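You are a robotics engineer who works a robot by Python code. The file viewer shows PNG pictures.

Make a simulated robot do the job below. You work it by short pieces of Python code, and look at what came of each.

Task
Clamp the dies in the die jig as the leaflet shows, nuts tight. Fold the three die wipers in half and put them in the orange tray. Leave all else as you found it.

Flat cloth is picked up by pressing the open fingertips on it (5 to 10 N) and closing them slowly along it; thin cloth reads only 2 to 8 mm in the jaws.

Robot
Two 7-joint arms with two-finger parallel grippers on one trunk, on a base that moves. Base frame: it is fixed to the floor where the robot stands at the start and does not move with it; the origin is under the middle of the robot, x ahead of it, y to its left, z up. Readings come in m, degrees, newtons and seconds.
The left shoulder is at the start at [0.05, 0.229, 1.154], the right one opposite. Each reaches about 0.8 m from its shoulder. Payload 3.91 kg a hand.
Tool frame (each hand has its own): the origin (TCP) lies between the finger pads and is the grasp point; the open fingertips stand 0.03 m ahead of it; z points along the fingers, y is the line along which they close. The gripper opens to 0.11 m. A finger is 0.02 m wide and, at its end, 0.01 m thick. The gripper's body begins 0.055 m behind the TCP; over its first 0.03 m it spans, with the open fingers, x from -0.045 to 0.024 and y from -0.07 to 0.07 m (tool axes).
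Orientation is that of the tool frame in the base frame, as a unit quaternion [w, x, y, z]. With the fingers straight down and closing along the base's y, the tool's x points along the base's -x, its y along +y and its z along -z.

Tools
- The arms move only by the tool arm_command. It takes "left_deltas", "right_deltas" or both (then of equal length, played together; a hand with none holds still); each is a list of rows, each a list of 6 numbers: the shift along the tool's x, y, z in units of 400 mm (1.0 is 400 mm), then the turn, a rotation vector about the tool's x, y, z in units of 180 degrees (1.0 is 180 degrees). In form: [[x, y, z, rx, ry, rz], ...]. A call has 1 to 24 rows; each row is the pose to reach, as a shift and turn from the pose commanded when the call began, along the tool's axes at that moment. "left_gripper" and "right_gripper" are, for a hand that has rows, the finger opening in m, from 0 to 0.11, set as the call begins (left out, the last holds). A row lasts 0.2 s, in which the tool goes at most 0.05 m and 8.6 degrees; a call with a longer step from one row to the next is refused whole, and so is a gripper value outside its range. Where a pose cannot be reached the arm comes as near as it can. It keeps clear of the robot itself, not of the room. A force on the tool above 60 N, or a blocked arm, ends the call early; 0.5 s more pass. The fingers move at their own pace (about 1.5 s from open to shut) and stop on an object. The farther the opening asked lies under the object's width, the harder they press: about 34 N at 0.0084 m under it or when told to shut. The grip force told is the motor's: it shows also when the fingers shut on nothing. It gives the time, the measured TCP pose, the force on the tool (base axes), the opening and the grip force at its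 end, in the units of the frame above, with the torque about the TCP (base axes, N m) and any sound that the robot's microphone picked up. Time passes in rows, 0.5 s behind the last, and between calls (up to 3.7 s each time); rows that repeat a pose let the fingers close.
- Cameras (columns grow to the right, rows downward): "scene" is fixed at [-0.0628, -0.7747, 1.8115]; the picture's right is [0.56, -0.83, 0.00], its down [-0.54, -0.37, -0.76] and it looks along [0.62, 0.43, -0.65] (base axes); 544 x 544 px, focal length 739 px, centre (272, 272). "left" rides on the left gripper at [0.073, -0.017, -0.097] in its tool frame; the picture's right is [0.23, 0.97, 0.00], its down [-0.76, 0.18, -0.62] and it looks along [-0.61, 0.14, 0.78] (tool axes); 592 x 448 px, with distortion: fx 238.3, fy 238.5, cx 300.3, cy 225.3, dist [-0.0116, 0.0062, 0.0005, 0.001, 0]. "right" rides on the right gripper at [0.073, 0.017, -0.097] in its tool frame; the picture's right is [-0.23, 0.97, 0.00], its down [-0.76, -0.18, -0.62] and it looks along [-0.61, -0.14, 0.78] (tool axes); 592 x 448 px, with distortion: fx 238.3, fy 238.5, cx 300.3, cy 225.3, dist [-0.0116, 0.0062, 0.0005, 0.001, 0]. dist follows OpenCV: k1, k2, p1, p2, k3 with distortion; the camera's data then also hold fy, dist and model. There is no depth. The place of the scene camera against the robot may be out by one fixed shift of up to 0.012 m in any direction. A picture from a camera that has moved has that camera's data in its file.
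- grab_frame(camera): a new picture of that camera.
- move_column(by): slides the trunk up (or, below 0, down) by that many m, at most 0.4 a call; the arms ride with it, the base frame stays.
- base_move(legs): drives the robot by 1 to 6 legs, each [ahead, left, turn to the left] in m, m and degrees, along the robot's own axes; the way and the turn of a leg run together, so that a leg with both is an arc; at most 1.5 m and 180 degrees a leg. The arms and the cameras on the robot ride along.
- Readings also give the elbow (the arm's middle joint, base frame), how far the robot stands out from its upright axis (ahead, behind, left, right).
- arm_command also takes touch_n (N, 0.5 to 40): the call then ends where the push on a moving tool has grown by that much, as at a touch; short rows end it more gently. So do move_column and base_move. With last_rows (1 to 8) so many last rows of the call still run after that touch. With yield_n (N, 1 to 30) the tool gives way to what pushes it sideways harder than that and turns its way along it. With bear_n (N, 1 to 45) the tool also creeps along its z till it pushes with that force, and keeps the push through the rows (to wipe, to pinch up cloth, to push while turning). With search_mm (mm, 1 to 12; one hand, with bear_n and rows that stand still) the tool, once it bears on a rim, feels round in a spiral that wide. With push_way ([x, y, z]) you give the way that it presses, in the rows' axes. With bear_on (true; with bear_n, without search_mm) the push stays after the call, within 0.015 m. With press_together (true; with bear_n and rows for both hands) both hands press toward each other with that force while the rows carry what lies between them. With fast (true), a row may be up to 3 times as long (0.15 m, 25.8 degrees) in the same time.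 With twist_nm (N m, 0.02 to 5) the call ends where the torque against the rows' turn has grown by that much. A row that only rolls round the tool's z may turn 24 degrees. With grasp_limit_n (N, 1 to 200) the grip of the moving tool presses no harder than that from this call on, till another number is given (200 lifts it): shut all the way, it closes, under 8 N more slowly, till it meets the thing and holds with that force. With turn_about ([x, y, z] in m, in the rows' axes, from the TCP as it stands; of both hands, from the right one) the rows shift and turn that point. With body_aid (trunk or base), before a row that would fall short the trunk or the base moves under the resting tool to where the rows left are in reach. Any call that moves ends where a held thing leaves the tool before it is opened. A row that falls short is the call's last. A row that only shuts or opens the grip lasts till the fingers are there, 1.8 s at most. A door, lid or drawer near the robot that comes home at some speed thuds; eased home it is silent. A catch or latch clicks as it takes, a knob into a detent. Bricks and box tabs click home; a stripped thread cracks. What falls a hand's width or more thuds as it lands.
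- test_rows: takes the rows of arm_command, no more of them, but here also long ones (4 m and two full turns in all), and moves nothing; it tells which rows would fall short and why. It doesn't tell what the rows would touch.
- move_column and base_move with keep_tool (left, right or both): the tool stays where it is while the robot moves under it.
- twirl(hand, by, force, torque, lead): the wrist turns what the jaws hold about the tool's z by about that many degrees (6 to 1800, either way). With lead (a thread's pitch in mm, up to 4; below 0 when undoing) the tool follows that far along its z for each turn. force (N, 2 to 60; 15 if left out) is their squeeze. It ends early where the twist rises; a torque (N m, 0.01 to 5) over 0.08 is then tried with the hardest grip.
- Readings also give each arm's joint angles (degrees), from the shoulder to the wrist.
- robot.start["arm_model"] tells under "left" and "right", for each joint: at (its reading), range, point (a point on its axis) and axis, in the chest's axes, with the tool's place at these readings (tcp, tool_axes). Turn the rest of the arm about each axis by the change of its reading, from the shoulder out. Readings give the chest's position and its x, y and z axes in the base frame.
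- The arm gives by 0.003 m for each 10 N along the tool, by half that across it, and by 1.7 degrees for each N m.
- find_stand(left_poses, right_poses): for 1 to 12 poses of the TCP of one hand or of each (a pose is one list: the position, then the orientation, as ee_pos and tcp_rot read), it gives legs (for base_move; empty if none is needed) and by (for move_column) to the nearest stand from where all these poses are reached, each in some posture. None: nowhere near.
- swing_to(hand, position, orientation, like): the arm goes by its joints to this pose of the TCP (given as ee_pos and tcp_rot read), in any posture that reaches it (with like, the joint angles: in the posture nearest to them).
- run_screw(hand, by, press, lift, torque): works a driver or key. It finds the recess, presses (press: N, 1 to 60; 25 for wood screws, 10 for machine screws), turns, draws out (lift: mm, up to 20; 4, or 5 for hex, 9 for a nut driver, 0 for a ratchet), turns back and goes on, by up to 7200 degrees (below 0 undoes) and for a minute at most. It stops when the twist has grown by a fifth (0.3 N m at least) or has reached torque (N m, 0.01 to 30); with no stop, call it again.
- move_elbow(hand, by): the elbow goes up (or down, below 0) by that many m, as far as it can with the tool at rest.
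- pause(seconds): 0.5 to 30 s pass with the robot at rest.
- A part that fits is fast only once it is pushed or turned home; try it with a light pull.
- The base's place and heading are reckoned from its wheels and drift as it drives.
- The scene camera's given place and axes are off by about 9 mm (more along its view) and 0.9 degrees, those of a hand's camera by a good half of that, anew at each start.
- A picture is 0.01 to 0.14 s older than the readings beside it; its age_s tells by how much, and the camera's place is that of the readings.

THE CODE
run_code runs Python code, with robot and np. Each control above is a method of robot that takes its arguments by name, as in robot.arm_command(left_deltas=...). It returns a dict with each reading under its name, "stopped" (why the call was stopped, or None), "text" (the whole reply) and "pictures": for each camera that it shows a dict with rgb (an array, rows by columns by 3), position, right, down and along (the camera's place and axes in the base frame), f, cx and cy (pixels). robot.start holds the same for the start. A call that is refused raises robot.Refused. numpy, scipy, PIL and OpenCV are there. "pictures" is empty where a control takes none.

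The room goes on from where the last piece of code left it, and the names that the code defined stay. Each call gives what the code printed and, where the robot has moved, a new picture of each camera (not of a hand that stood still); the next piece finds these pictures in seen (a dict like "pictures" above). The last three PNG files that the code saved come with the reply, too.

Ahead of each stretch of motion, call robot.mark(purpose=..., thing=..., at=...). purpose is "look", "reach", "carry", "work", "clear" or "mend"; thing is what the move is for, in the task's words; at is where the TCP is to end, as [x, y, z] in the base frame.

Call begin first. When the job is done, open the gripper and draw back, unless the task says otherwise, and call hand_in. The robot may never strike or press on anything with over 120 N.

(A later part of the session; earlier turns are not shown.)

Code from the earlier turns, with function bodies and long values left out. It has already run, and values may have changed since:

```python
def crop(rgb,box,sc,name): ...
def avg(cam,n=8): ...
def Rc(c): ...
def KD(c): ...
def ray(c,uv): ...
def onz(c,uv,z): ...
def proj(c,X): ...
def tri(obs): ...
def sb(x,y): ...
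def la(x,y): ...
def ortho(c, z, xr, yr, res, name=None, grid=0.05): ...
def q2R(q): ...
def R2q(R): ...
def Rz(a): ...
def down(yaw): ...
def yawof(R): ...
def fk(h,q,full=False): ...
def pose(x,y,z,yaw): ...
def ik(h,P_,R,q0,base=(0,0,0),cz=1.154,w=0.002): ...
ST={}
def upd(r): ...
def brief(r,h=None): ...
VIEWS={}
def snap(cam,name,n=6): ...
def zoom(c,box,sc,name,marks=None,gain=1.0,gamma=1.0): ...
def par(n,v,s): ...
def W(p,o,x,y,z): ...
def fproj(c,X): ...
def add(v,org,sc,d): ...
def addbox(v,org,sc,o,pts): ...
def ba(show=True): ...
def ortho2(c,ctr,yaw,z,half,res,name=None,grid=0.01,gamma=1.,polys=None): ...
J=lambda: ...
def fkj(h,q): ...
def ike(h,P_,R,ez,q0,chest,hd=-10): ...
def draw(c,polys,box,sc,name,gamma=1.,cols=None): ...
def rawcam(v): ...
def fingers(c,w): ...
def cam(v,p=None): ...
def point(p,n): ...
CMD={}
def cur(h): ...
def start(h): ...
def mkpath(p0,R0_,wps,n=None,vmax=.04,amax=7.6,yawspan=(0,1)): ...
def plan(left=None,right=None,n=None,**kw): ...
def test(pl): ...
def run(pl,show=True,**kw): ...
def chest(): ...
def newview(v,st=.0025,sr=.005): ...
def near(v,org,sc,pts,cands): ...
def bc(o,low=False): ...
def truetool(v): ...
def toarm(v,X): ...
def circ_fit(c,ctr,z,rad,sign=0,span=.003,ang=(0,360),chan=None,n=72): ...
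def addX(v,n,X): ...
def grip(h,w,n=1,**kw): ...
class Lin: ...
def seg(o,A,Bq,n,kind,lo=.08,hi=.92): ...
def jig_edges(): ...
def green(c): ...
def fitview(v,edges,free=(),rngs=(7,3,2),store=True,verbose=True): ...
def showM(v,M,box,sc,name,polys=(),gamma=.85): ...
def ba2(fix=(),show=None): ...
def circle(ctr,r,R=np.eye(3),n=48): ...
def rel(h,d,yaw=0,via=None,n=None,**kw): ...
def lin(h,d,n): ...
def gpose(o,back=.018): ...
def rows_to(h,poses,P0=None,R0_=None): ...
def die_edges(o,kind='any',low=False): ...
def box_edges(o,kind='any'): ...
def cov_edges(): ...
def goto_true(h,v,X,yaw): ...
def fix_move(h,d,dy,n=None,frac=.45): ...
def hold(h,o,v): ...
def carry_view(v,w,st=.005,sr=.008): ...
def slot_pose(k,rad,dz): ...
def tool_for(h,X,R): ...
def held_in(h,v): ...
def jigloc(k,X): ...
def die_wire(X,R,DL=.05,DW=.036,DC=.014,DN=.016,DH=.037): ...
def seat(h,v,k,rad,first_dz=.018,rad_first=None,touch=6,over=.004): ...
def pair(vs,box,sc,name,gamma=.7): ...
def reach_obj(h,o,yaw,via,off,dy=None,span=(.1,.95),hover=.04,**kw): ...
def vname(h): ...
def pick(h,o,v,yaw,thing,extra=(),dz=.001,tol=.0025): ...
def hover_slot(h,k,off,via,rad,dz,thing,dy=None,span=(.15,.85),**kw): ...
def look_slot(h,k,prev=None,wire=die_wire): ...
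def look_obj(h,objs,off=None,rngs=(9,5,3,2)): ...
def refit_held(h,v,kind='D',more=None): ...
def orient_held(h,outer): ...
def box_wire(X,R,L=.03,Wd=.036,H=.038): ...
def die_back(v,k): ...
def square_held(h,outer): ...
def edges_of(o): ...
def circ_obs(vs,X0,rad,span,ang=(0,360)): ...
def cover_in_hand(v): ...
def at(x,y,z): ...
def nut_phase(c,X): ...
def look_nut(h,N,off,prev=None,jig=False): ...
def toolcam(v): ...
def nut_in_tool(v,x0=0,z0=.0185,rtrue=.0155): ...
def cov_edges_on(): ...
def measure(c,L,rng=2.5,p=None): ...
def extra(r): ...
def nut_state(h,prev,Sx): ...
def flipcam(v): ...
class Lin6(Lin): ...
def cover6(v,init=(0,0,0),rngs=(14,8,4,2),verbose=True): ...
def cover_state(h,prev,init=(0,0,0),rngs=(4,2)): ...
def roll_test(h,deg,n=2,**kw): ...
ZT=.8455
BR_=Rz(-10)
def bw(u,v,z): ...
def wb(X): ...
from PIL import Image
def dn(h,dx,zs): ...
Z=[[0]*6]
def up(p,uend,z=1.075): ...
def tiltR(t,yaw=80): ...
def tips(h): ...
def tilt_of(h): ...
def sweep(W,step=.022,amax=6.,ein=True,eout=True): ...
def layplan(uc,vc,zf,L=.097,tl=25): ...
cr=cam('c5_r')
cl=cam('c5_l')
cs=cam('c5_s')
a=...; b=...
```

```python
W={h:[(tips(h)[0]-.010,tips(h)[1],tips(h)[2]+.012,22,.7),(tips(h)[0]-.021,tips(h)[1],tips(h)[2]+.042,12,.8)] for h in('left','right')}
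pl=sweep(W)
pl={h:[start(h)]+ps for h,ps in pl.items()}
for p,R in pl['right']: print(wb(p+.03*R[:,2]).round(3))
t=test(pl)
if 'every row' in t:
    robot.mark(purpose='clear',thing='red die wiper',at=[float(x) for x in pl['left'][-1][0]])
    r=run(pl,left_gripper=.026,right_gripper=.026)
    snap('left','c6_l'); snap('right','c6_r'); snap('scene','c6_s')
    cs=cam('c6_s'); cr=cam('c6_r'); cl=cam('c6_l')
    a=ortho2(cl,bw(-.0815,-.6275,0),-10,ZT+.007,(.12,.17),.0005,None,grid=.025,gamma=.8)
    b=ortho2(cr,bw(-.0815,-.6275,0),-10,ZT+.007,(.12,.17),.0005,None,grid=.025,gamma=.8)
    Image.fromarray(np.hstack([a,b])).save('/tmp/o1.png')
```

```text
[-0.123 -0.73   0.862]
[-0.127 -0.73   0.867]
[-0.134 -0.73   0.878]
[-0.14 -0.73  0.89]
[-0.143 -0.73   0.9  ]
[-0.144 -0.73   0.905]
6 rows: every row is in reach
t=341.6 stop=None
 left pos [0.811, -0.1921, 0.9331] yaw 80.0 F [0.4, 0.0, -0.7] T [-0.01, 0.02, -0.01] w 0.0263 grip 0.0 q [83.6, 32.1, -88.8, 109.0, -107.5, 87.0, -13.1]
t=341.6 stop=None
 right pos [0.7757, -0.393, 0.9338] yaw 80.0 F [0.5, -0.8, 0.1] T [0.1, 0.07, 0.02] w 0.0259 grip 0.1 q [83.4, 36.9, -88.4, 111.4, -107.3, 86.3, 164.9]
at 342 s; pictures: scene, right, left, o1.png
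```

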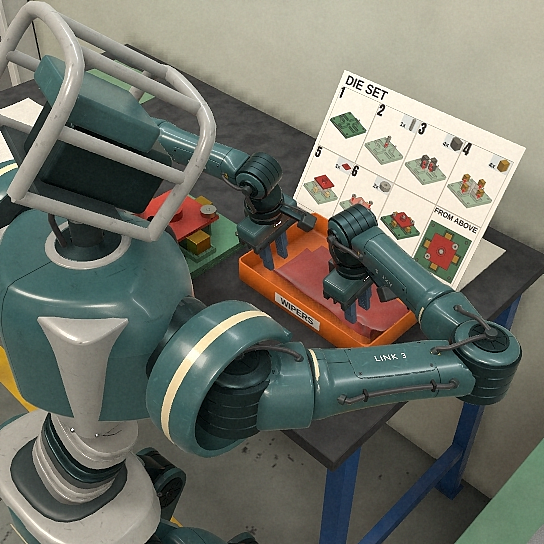

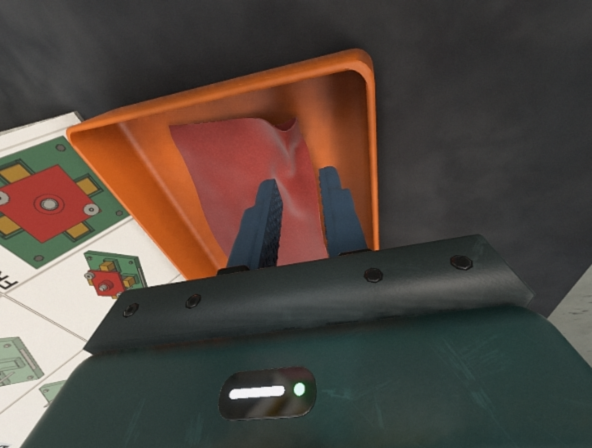

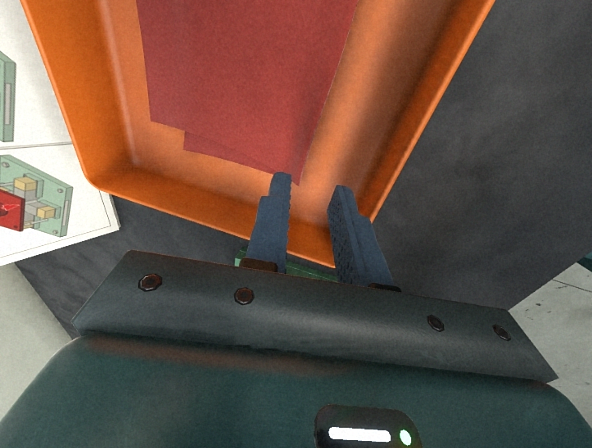

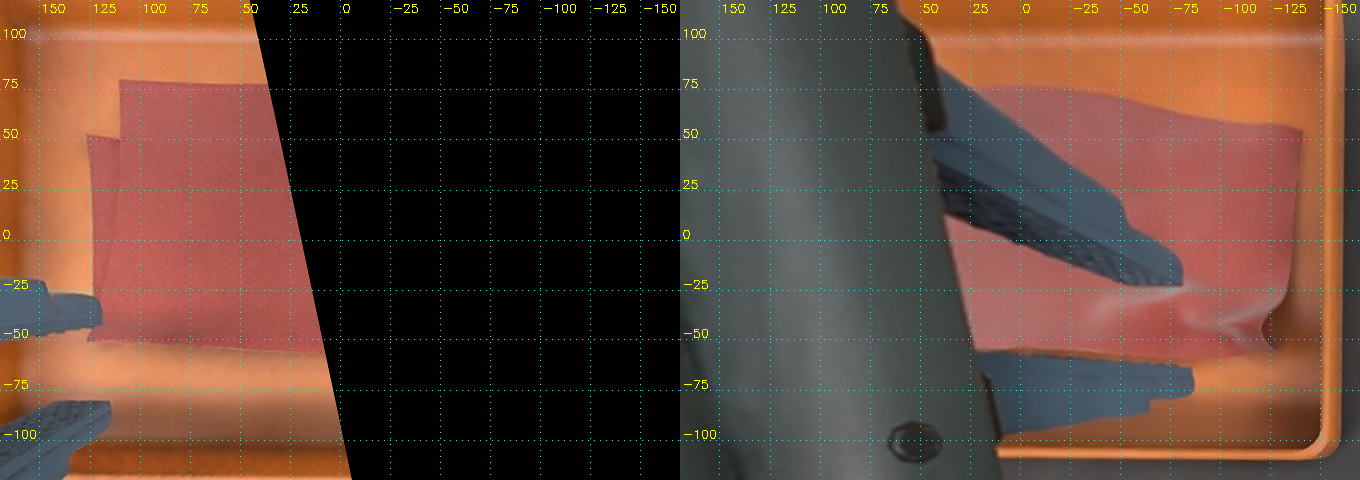

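```python
TC=np.array([-.0815,-.6275])
pl=sweep({'left':[(TC[0]-.022,TC[1]+.095,.888,4,1),(TC[0]-.002,TC[1]+.090,.872,0,.8),(TC[0]+.000,TC[1]+.090,.860,0,.6)]})
t=test(pl)
robot.mark(purpose='mend',thing='red die wiper',at=[float(x) for x in bw(TC[0]-.022,TC[1]+.098,.884)])
r=run(pl)
p,R=start('left'); d=BR_@np.array([-.022,.008,0])
pl={'left':[(p,R)]*4+[(p+d*k,Rz(3.5*k)@R) for k in(.12,.35,.6,.85,1)]}
r=run(pl,bear_n=3)
snap('left','c7_l'); snap('right','c7_r')
cr=cam('c7_r'); cl=cam('c7_l')
a=ortho2(cl,bw(-.0815,-.6275,0),-10,ZT+.007,(.12,.17),.0005,None,grid=.025,gamma=.8)
b=ortho2(cr,bw(-.0815,-.6275,0),-10,ZT+.007,(.12,.17),.0005,None,grid=.025,gamma=.8)
Image.fromarray(np.hstack([a,b])).save('/tmp/o1.png')
```

```text
6 rows: every row is in reach
t=343.3 stop=None
 left pos [0.8763, -0.2156, 0.8896] yaw 79.9 F [0.2, 0.0, -0.9] T [-0.01, 0.02, 0.0] w 0.0263 grip 0.2 q [80.1, 20.8, -88.6, 79.1, -98.8, 86.1, -31.8]
  left off by [ 0.0011 -0.0011 -0.0065]
t=345.5 stop=None
 left pos [0.8572, -0.2046, 0.8835] yaw 83.5 F [2.6, -0.8, 4.8] T [0.03, 0.06, -0.02] w 0.0259 grip 0.1 q [79.1, 24.2, -89.0, 85.7, -100.0, 85.7, -24.9]
at 346 s; pictures: scene, left, o1.png
```

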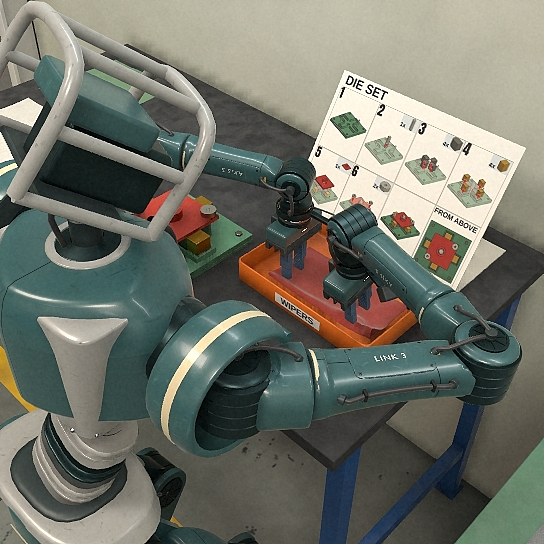

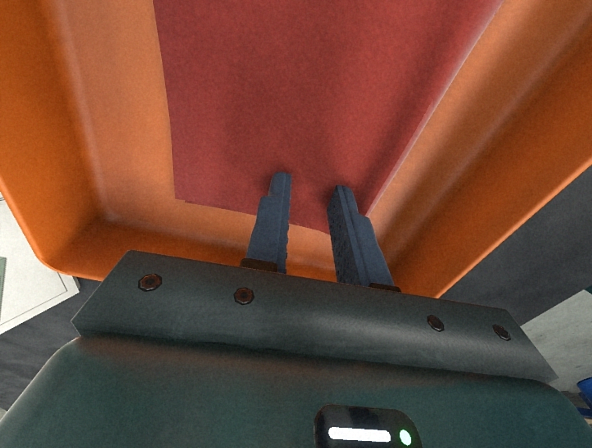

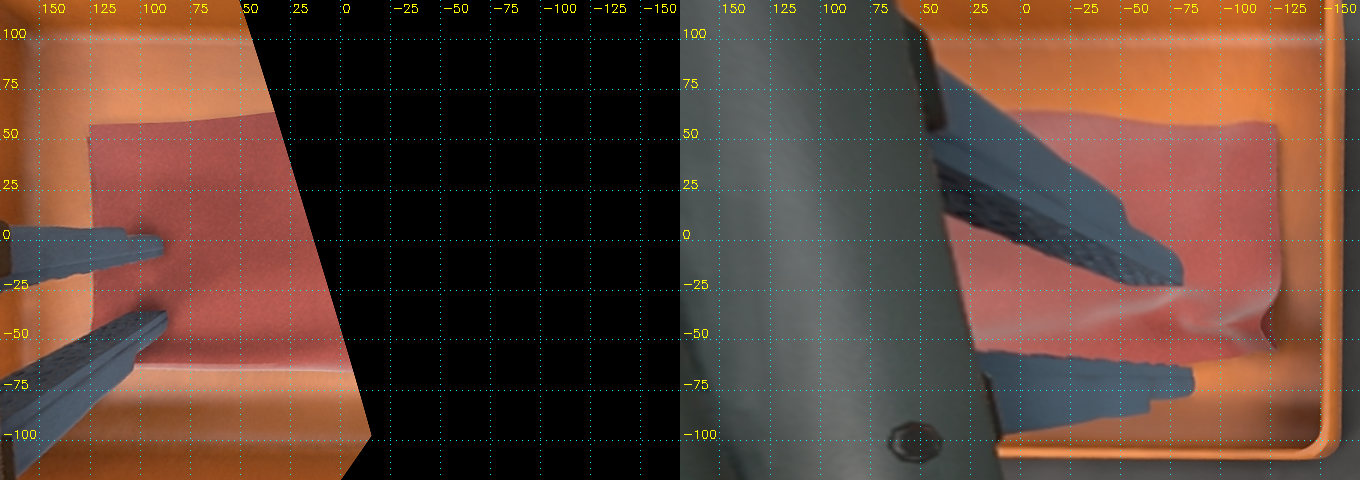

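```python
cv=wb(chest())[1]
tl,tr=tips('left'),tips('right')
pl=plan(left=dict(p=[bw(tl[0]-.002,tl[1],.925),bw(-.135,cv+.098,.99),bw(-.175,cv+.102,1.025)],R=down(80),span=(.3,1)),
        right=dict(p=[bw(-.162,tr[1]+.005,.98),bw(-.175,cv-.102,1.025)],R=down(80)))
t=test(pl)
if 'every row' in t:
    robot.mark(purpose='clear',thing='red die wiper',at=[float(x) for x in pl['left'][-1][0]])
    r=run(pl)
    snap('left','c8_l'); snap('right','c8_r'); snap('scene','c8_s')
    cr=cam('c8_r'); cl=cam('c8_l')
    a=ortho2(cl,bw(-.0815,-.6275,0),-10,ZT+.007,(.12,.17),.0005,None,grid=.025,gamma=.8)
    b=ortho2(cr,bw(-.0815,-.6275,0),-10,ZT+.007,(.12,.17),.0005,None,grid=.025,gamma=.8)
    Image.fromarray(np.hstack([a,b])).save('/tmp/o1.png')
    zoom(VIEWS['c8_s'],(220,170,460,380),4,'/tmp/z.png')
```

```text
6 rows: every row is in reach
  left off by [-0.0002  0.0015 -0.0021]
t=347.1 stop=None
 left pos [0.7882, -0.1743, 1.0229] yaw 80.0 F [0.6, 0.0, -0.9] T [0.0, 0.08, -0.01] w 0.0263 grip 0.1 q [90.8, 32.7, -80.0, 106.2, -86.4, 99.9, -16.3]
t=347.1 stop=None
 right pos [0.7529, -0.3769, 1.0248] yaw 79.8 F [0.1, -0.6, 0.3] T [0.07, 0.0, 0.0] w 0.0259 grip 0.0 q [92.0, 33.1, -81.1, 106.2, -85.5, 99.2, 164.0]
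at 347 s; pictures: scene, right, left, o1.png, z.png
```

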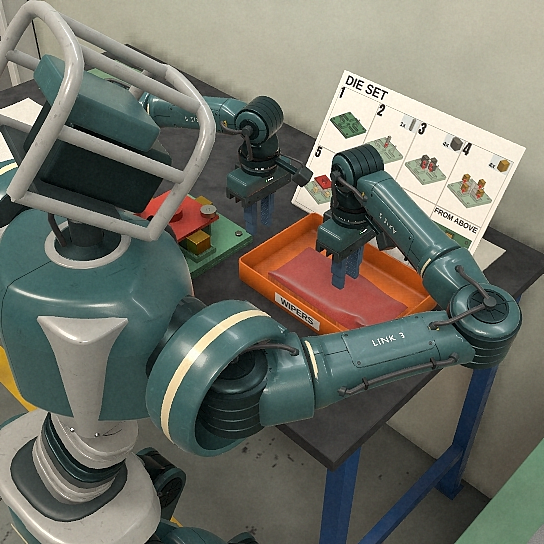

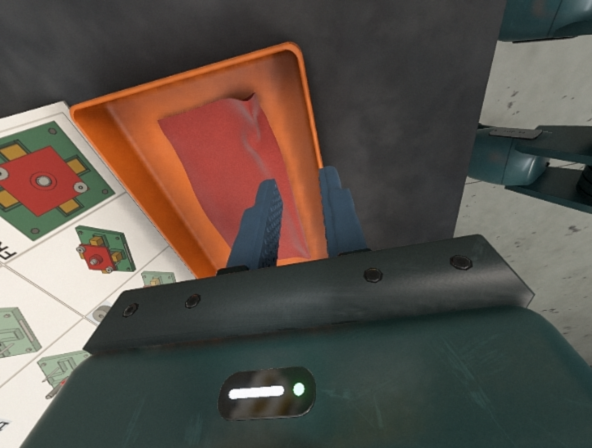

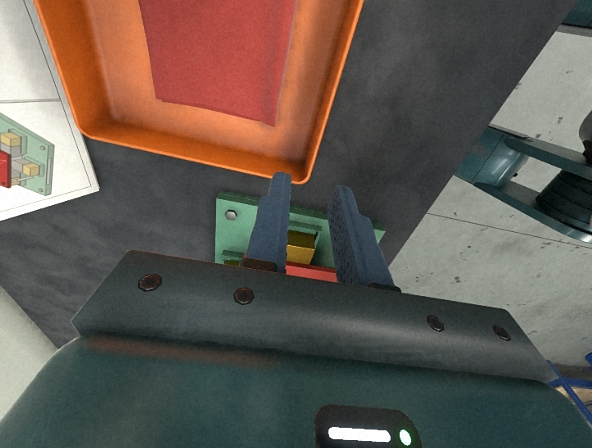

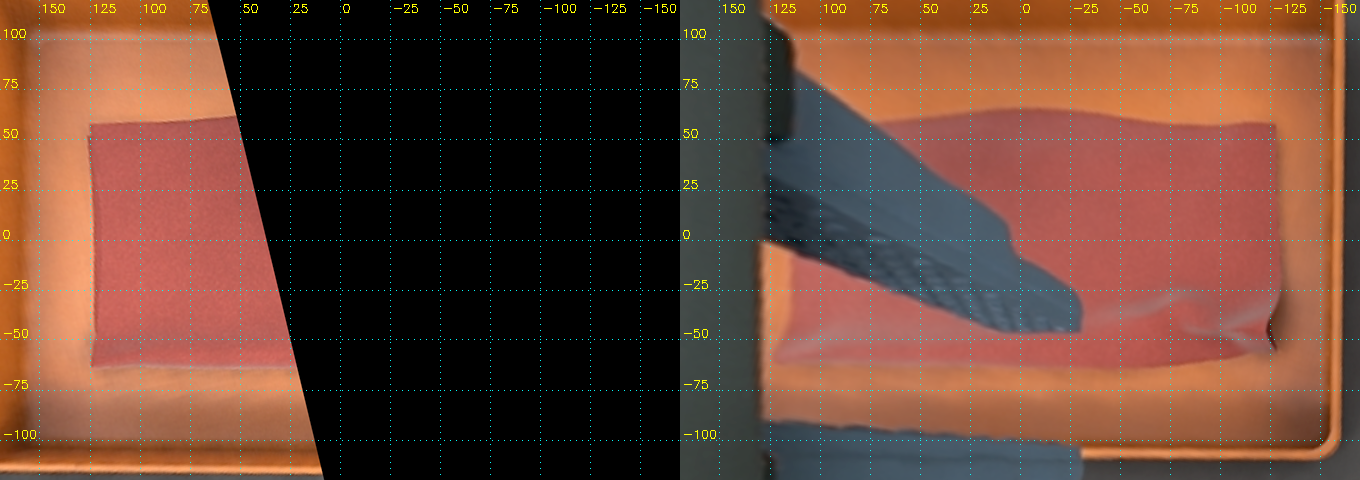

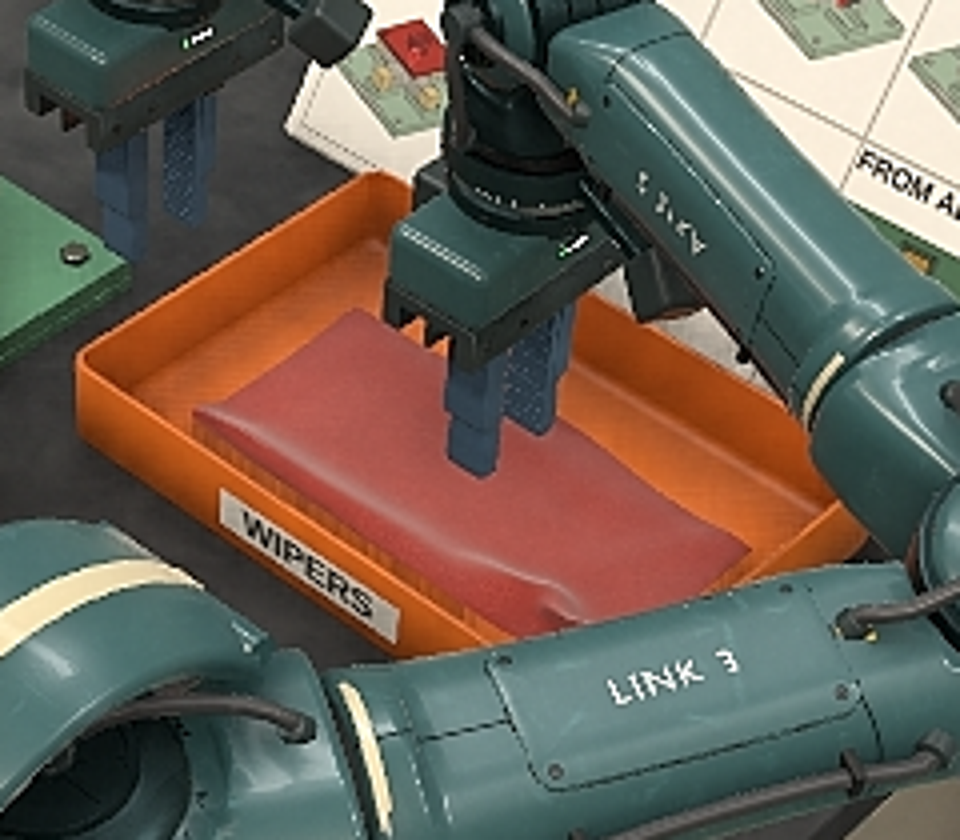

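```python
def drive(u,v,hd=-10.):
    x,y,h=ST['robot x, y, heading']; d=Rz(h).T@(bw(u,v,0)-np.r_[chest()[:2],0]); t=hd-h
    if abs(t)<.6: t=0.
    d=Rz(t/2).T@d
    leg=[float(d[0]),float(d[1]),float(t)]; print('leg',np.round(leg,4))
    r=upd(robot.base_move(legs=[leg])); CMD.clear(); brief(r)
    print(wb(cur('left')[0]),wb(cur('right')[0]),wb(chest()),ST['robot x, y, heading']); return r
robot.mark(purpose='reach',thing='white die wiper',at=[float(x) for x in bw(-.216,.41,.879)])
r=drive(-.60,.315)
snap('left','d0_l'); snap('right','d0_r'); snap('scene','d0_s')
cr=cam('d0_r'); cl=cam('d0_l')
a=ortho2(cl,bw(-.216,.311,0),-10,ZT+.002,(.16,.17),.0005,None,grid=.025)
b=ortho2(cr,bw(-.216,.311,0),-10,ZT+.002,(.16,.17),.0005,None,grid=.025)
Image.fromarray(np.hstack([a,b])).save('/tmp/o1.png')
```

```text
leg [0.0027 0.9309 0.    ]
t=355.4 stop=None
 left pos [0.9485, 0.7264, 1.0229] yaw 80.0 F [0.6, 0.0, -1.0] T [0.0, 0.09, 0.0] w 0.0263 grip 0.0 q [90.8, 32.6, -80.0, 106.0, -86.4, 99.9, -16.3]
 right pos [0.9131, 0.5242, 1.025] yaw 79.9 F [0.3, -0.2, 0.4] T [0.03, 0.03, 0.01] w 0.0259 grip 0.1 q [92.0, 33.1, -81.1, 106.2, -85.5, 99.2, 163.9]
[-0.174   0.4023  1.0229] [-0.1738  0.197   1.025 ] [-0.5966  0.2995  1.1538] [0.5159, 0.697, -10.0]
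at 355 s; pictures: scene, right, left, o1.png
```

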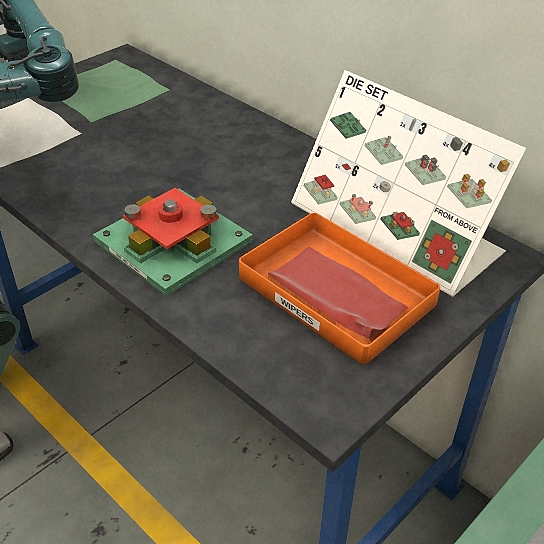

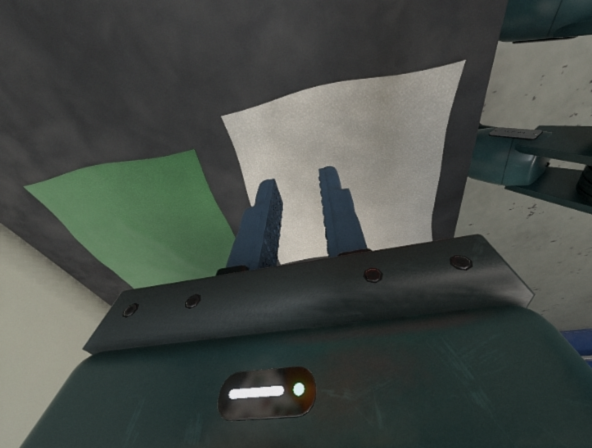

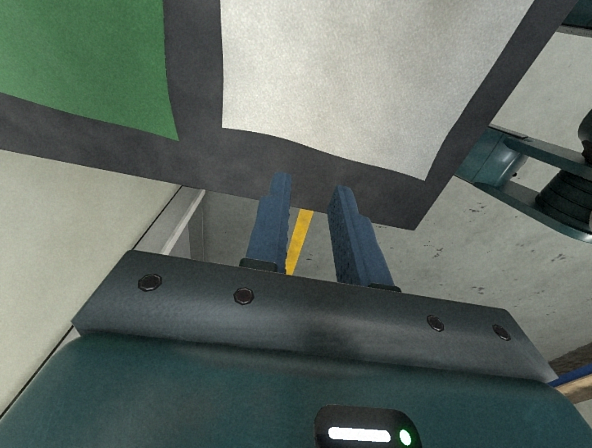

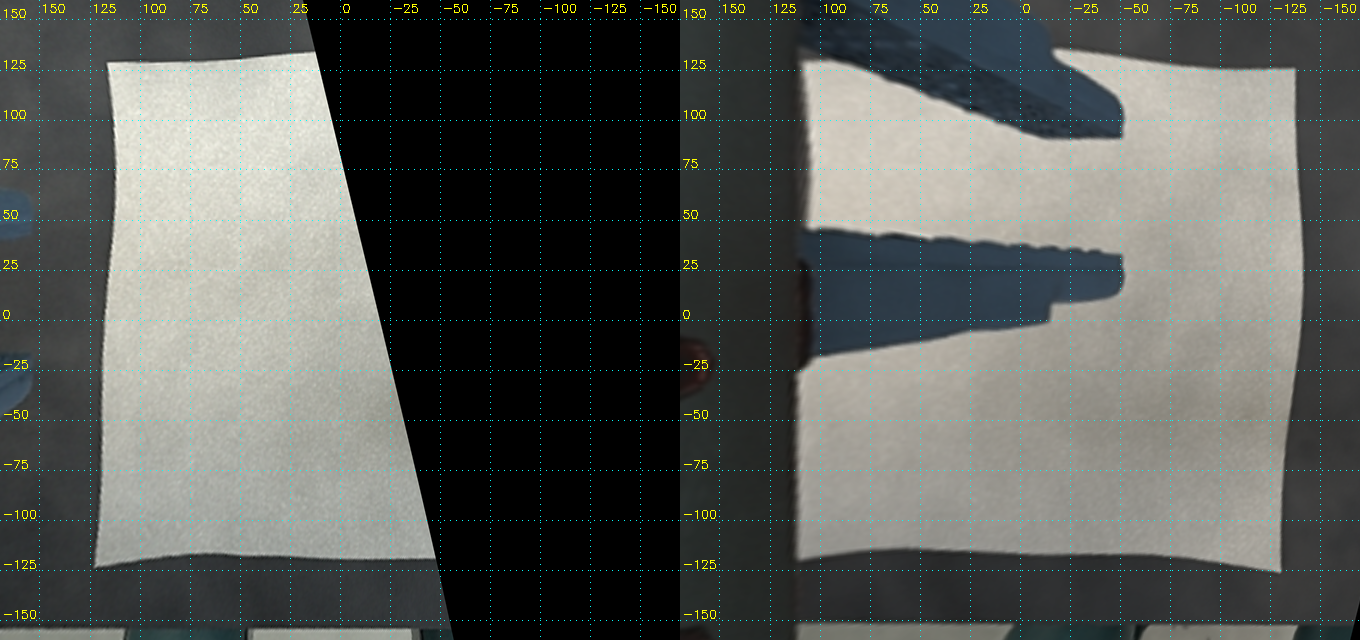

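```python
PL=np.array([-.2053,.406,.887]); PR=np.array([-.2130,.201,.886])
pl=plan(left=dict(p=[bw(PL[0]+.004,PL[1],.93),bw(*PL)],R=down(78)),right=dict(p=[bw(PR[0]+.006,PR[1],.93),bw(*PR)],R=down(79)))
t=test(pl)
if 'every row' in t:
    r=run(pl,left_gripper=.05,right_gripper=.05)
    snap('left','d1_l'); snap('right','d1_r')
    cl=cam('d1_l'); cr=cam('d1_r')
    a=ortho2(cl,cur('left')[0],-10,ZT+.002,(.15,.14),.0005,None,grid=.025)
    b=ortho2(cr,cur('right')[0],-10,ZT+.002,(.15,.14),.0005,None,grid=.025)
    Image.fromarray(np.hstack([a,b])).save('/tmp/o1.png')
```

```text
5 rows: every row is in reach
t=356.9 stop=None
 left pos [0.9183, 0.7355, 0.8866] yaw 78.1 F [0.3, 0.1, -0.8] T [-0.01, 0.04, 0.0] w 0.0500 grip 0.0 q [76.8, 35.4, -89.5, 112.6, -102.6, 87.9, -14.7]
t=356.9 stop=None
 right pos [0.8751, 0.5345, 0.8856] yaw 79.0 F [0.2, 0.1, 0.2] T [-0.02, 0.03, 0.02] w 0.0500 grip 0.1 q [77.5, 34.9, -90.7, 113.7, -102.3, 87.0, 170.4]
at 357 s; pictures: scene, right, left, o1.png
```

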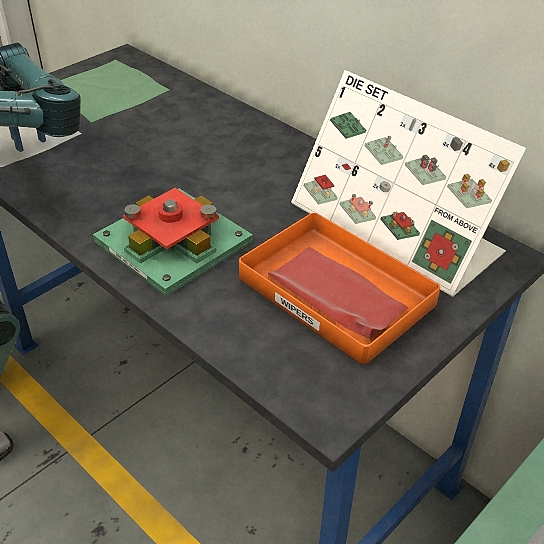

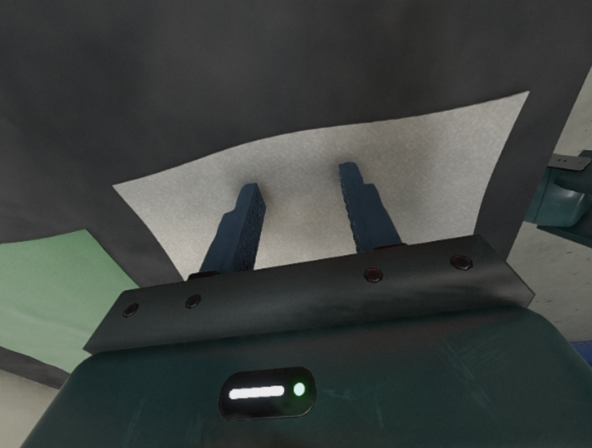

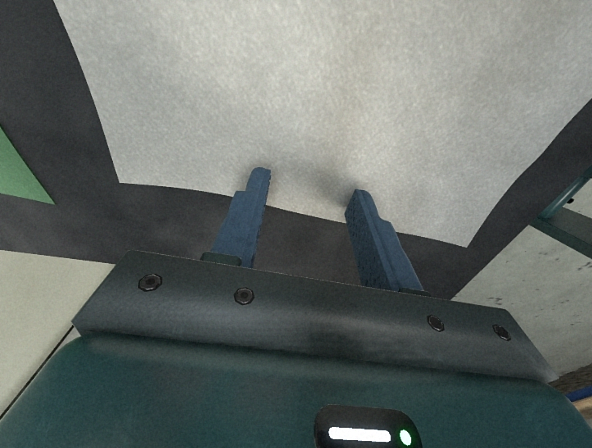

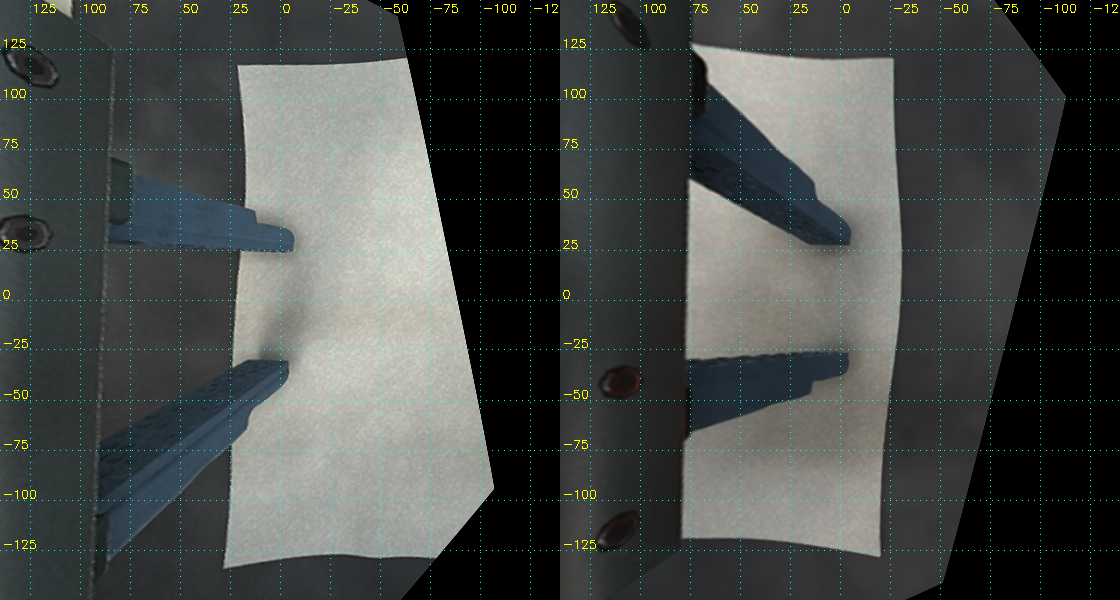

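```python
def pinch(name,tag):
    robot.mark(purpose='work',thing=name,at=[float(x) for x in cur('left')[0]-[0,0,.008]])
    r=upd(robot.arm_command(left_deltas=Z*5,right_deltas=Z*5,bear_n=7)); CMD.clear(); brief(r)
    if min(r['left_wrist_force'][2],r['right_wrist_force'][2])<4: print('not pressing yet'); return
    r=upd(robot.arm_command(left_deltas=Z*4,right_deltas=Z*4,left_gripper=0.,right_gripper=0.,bear_n=7)); CMD.clear(); brief(r)
    snap('left',tag+'_l'); snap('right',tag+'_r')
    cl=cam(tag+'_l'); cr=cam(tag+'_r')
    a=ortho2(cl,cur('left')[0],-10,ZT+.003,(.14,.14),.0005,None,grid=.025,gamma=1)
    b=ortho2(cr,cur('right')[0],-10,ZT+.003,(.14,.14),.0005,None,grid=.025,gamma=1)
    Image.fromarray(np.hstack([a,b])).save('/tmp/o1.png')
    pair([VIEWS[tag+'_l'],VIEWS[tag+'_r']],(220,100,400,280),4,'/tmp/p.png',gamma=1)
pinch('white die wiper','d2')
```

```text
t=358.1 stop=None
 left pos [0.9171, 0.7351, 0.8795] yaw 78.2 F [0.0, 1.0, 8.7] T [0.08, 0.08, 0.0] w 0.0500 grip 0.0 q [76.0, 35.2, -90.0, 112.2, -103.7, 87.2, -14.7]
 right pos [0.8749, 0.5345, 0.8779] yaw 79.0 F [0.2, -1.8, 10.0] T [-0.03, 0.16, 0.04] w 0.0500 grip 0.3 q [76.6, 34.8, -91.3, 113.4, -103.6, 86.3, 170.3]
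t=364.0 stop=None
 left pos [0.9196, 0.7343, 0.8794] yaw 78.1 F [3.7, -1.6, 6.4] T [0.0, -0.03, -0.02] w 0.0043 grip 7.5 q [76.0, 35.3, -89.9, 112.2, -104.0, 87.0, -14.9]
 right pos [0.8768, 0.5347, 0.8782] yaw 78.8 F [2.9, -1.5, 7.8] T [-0.01, -0.05, 0.0] w 0.0022 grip 34.0 q [76.6, 34.8, -91.2, 113.3, -103.8, 86.3, 170.5]
at 364 s; pictures: scene, right, left, o1.png, p.png
```

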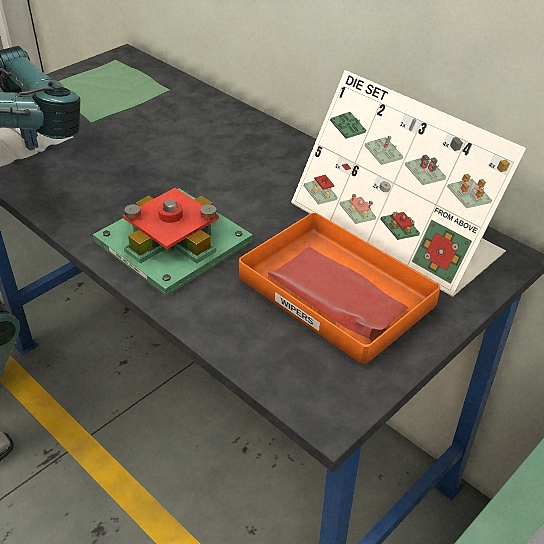

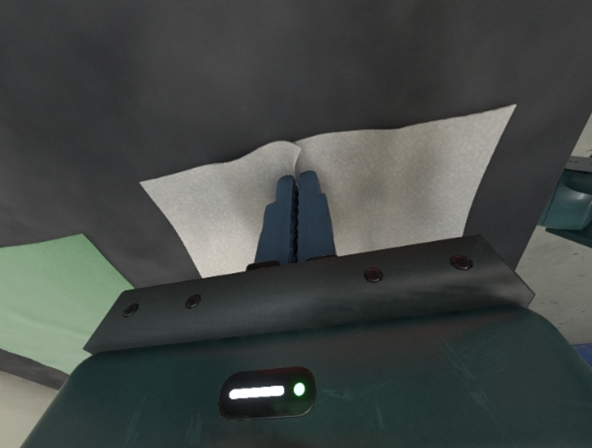

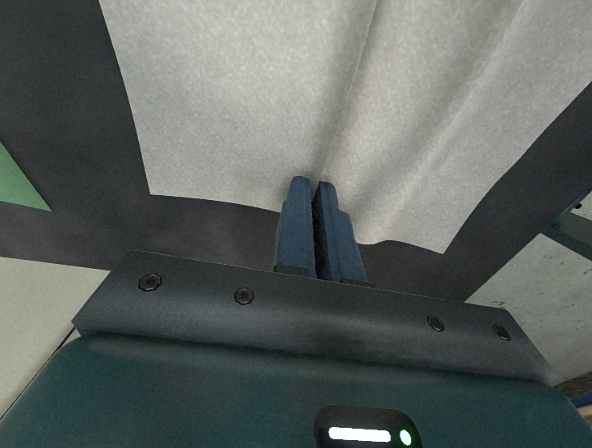

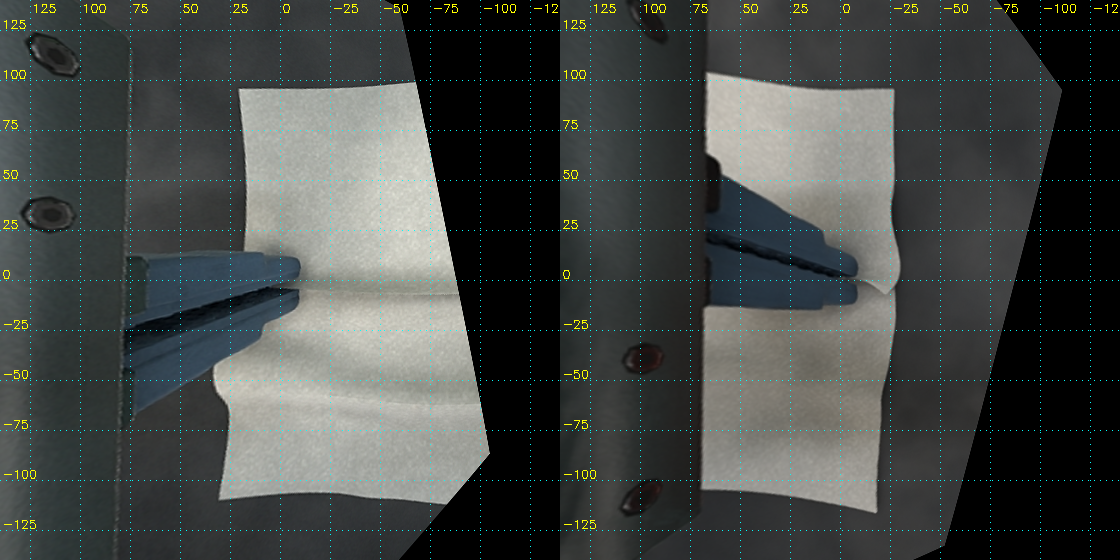

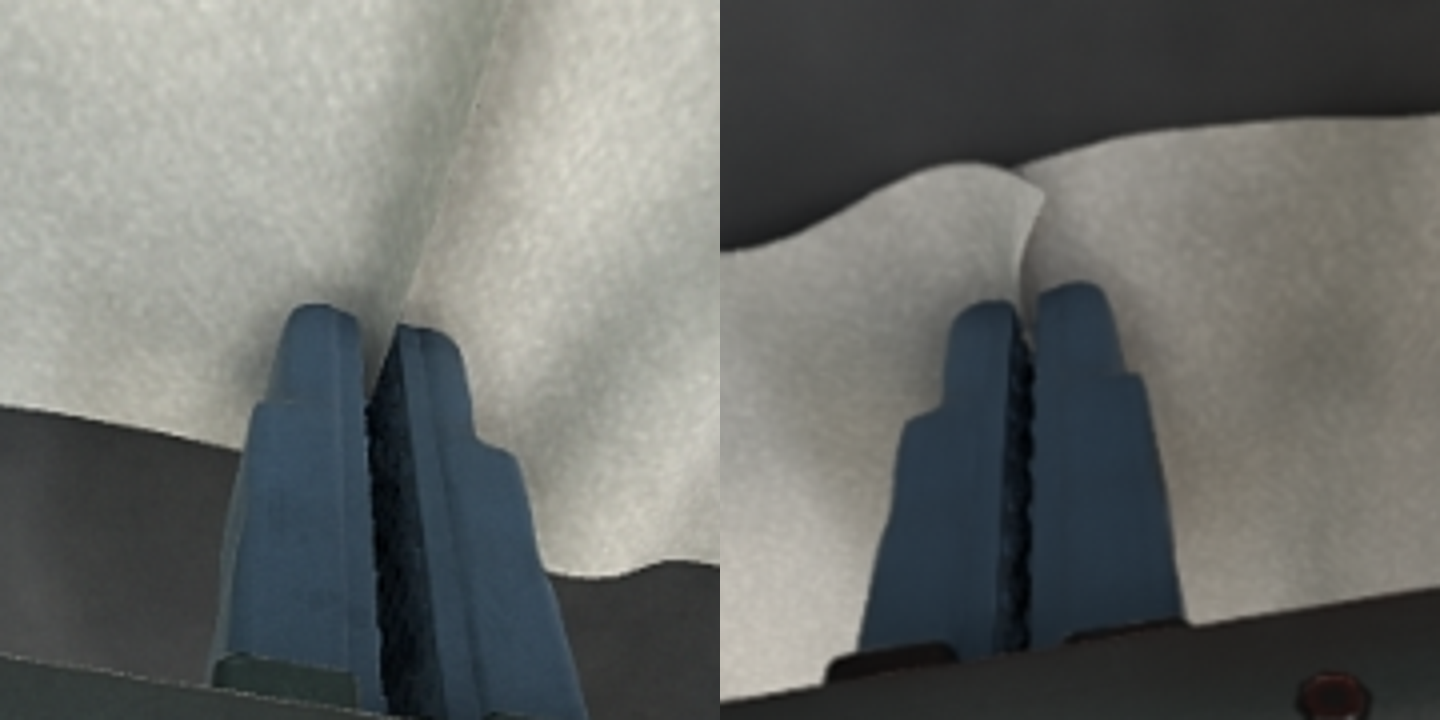

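```python
pL=wb(cur('left')[0]); pR=wb(cur('right')[0]); print(pL,pR)
cv=wb(chest())[1]; half=np.linalg.norm((pL-pR)[:2])/2
def up(p,vend,uend,z=1.078): return [bw(p[0]+.002,p[1],0.94),bw(p[0]+.025,p[1],1.01),bw(p[0]+.09,(p[1]+vend)/2,1.062),bw(uend,vend,z)]
pl=plan(left=dict(p=up(pL,cv+half,-0.02),R=down(80),span=(.4,1)),right=dict(p=up(pR,cv-half,-0.02),R=down(80),span=(.4,1)),vmax=.025)
t=test(pl)
if 'every row' in t:
    robot.mark(purpose='carry',thing='white die wiper',at=[float(x) for x in bw(-.135,-0.526,.895)])
    r=run(pl)
    snap('scene','d3_s'); snap('left','d3_l'); snap('right','d3_r')
    pair([VIEWS['d3_l'],VIEWS['d3_r']],(220,20,400,200),4,'/tmp/p.png',gamma=.8)
```

```text
[-0.2038  0.4051  0.8794] [-0.2113  0.2011  0.8782]
15 rows: every row is in reach
  left off by [-0.0006  0.0017 -0.0062]
  right off by [-0.001   0.0003 -0.005 ]
t=367.5 stop=None
 left pos [1.0993, 0.6998, 1.0718] yaw 79.9 F [0.8, -0.2, -1.0] T [0.02, 0.14, 0.0] w 0.0022 grip 34.1 q [98.4, 15.0, -83.6, 57.9, -87.4, 101.7, -46.6]
t=367.5 stop=None
 right pos [1.0634, 0.4974, 1.073] yaw 80.3 F [0.1, 0.0, 0.3] T [-0.01, 0.0, 0.01] w 0.0022 grip 33.9 q [98.8, 15.7, -84.3, 58.9, -86.9, 101.5, 133.8]
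at 369 s; pictures: scene, right, left, p.png
```

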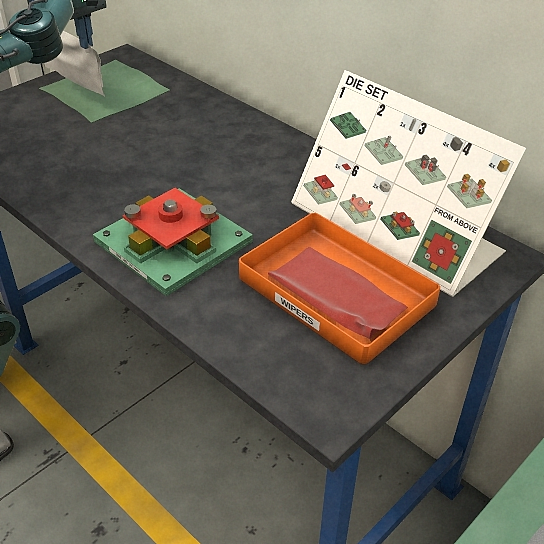

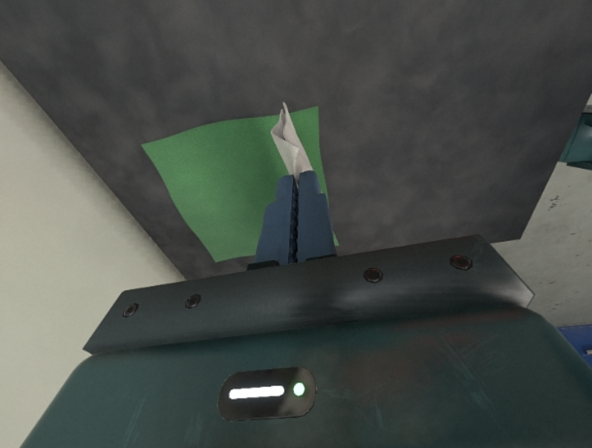

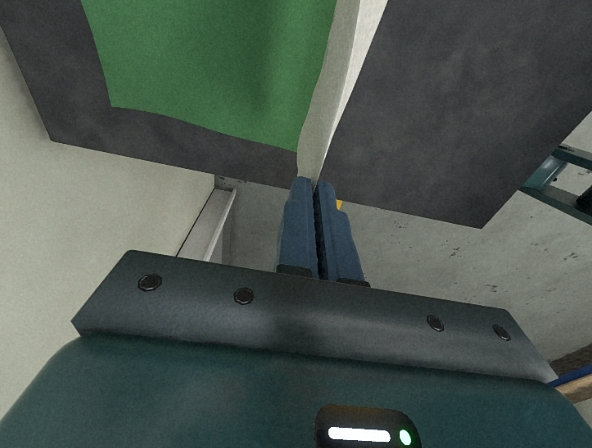

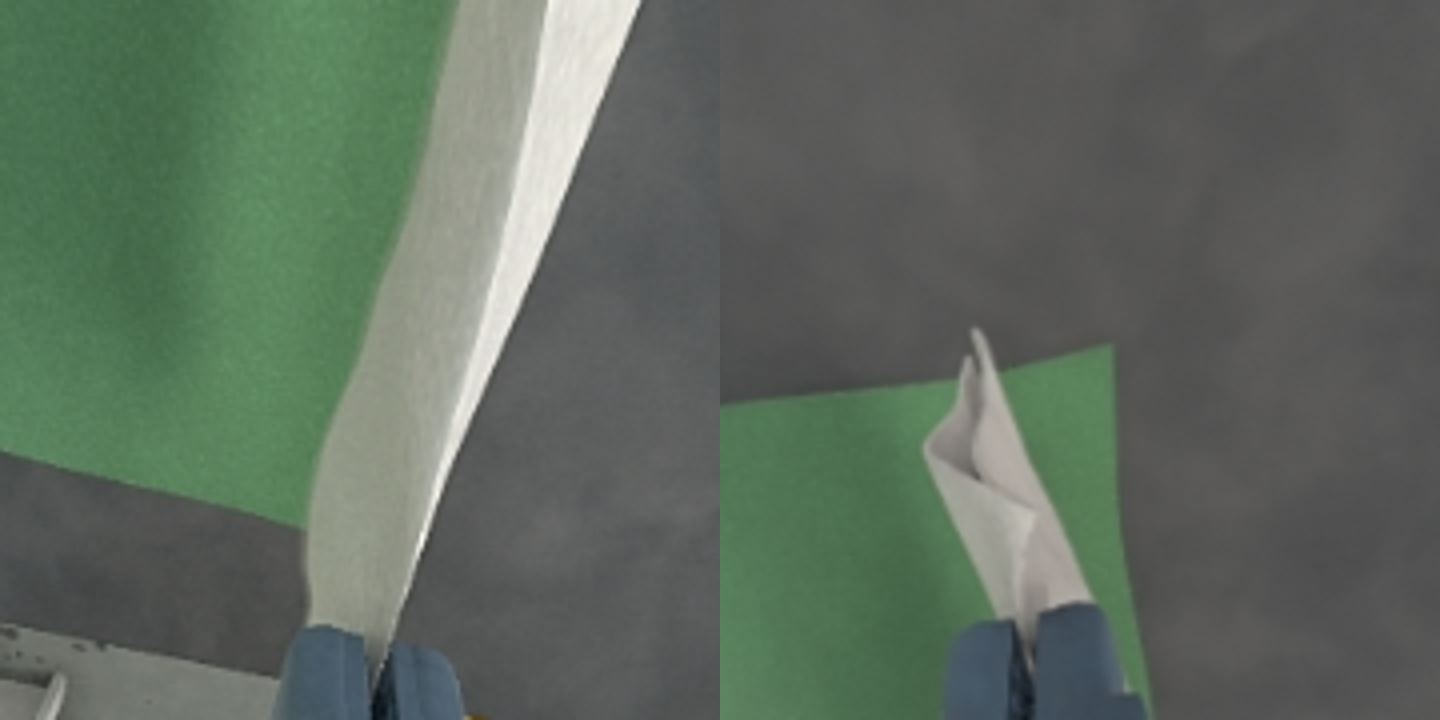

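```python
r=drive(-.60,-.642)
snap('left','d4_l'); snap('right','d4_r'); snap('scene','d4_s')
cs=cam('d4_s'); cr=cam('d4_r'); cl=cam('d4_l')
a=ortho2(cl,bw(-.0815,-.6275,0),-10,.896,(.16,.22),.0007,None,grid=.05)
b=ortho2(cr,bw(-.0815,-.6275,0),-10,.896,(.16,.22),.0007,None,grid=.05)
Image.fromarray(np.hstack([a,b])).save('/tmp/o1.png')
zoom(VIEWS['d4_s'],(295,155,445,275),7,'/tmp/z2.png',gamma=1)
```

```text
leg [-0.0032 -0.9409  0.    ]
t=377.2 stop=None
 left pos [0.9447, -0.2151, 1.0722] yaw 79.9 F [0.2, 0.0, -1.0] T [0.0, 0.06, 0.0] w 0.0022 grip 34.1 q [98.4, 14.8, -83.6, 57.8, -87.4, 101.7, -46.6]
 right pos [0.9089, -0.4165, 1.0728] yaw 80.3 F [0.0, -0.4, 0.0] T [0.05, -0.02, -0.01] w 0.0022 grip 34.0 q [98.8, 15.6, -84.2, 58.8, -86.9, 101.5, 133.8]
[-0.0143 -0.5256  1.0722] [-0.0145 -0.7301  1.0728] [-0.5898 -0.6285  1.1546] [0.3609, -0.2151, -10.0]
at 377 s; pictures: scene, right, left, o1.png, z2.png
```

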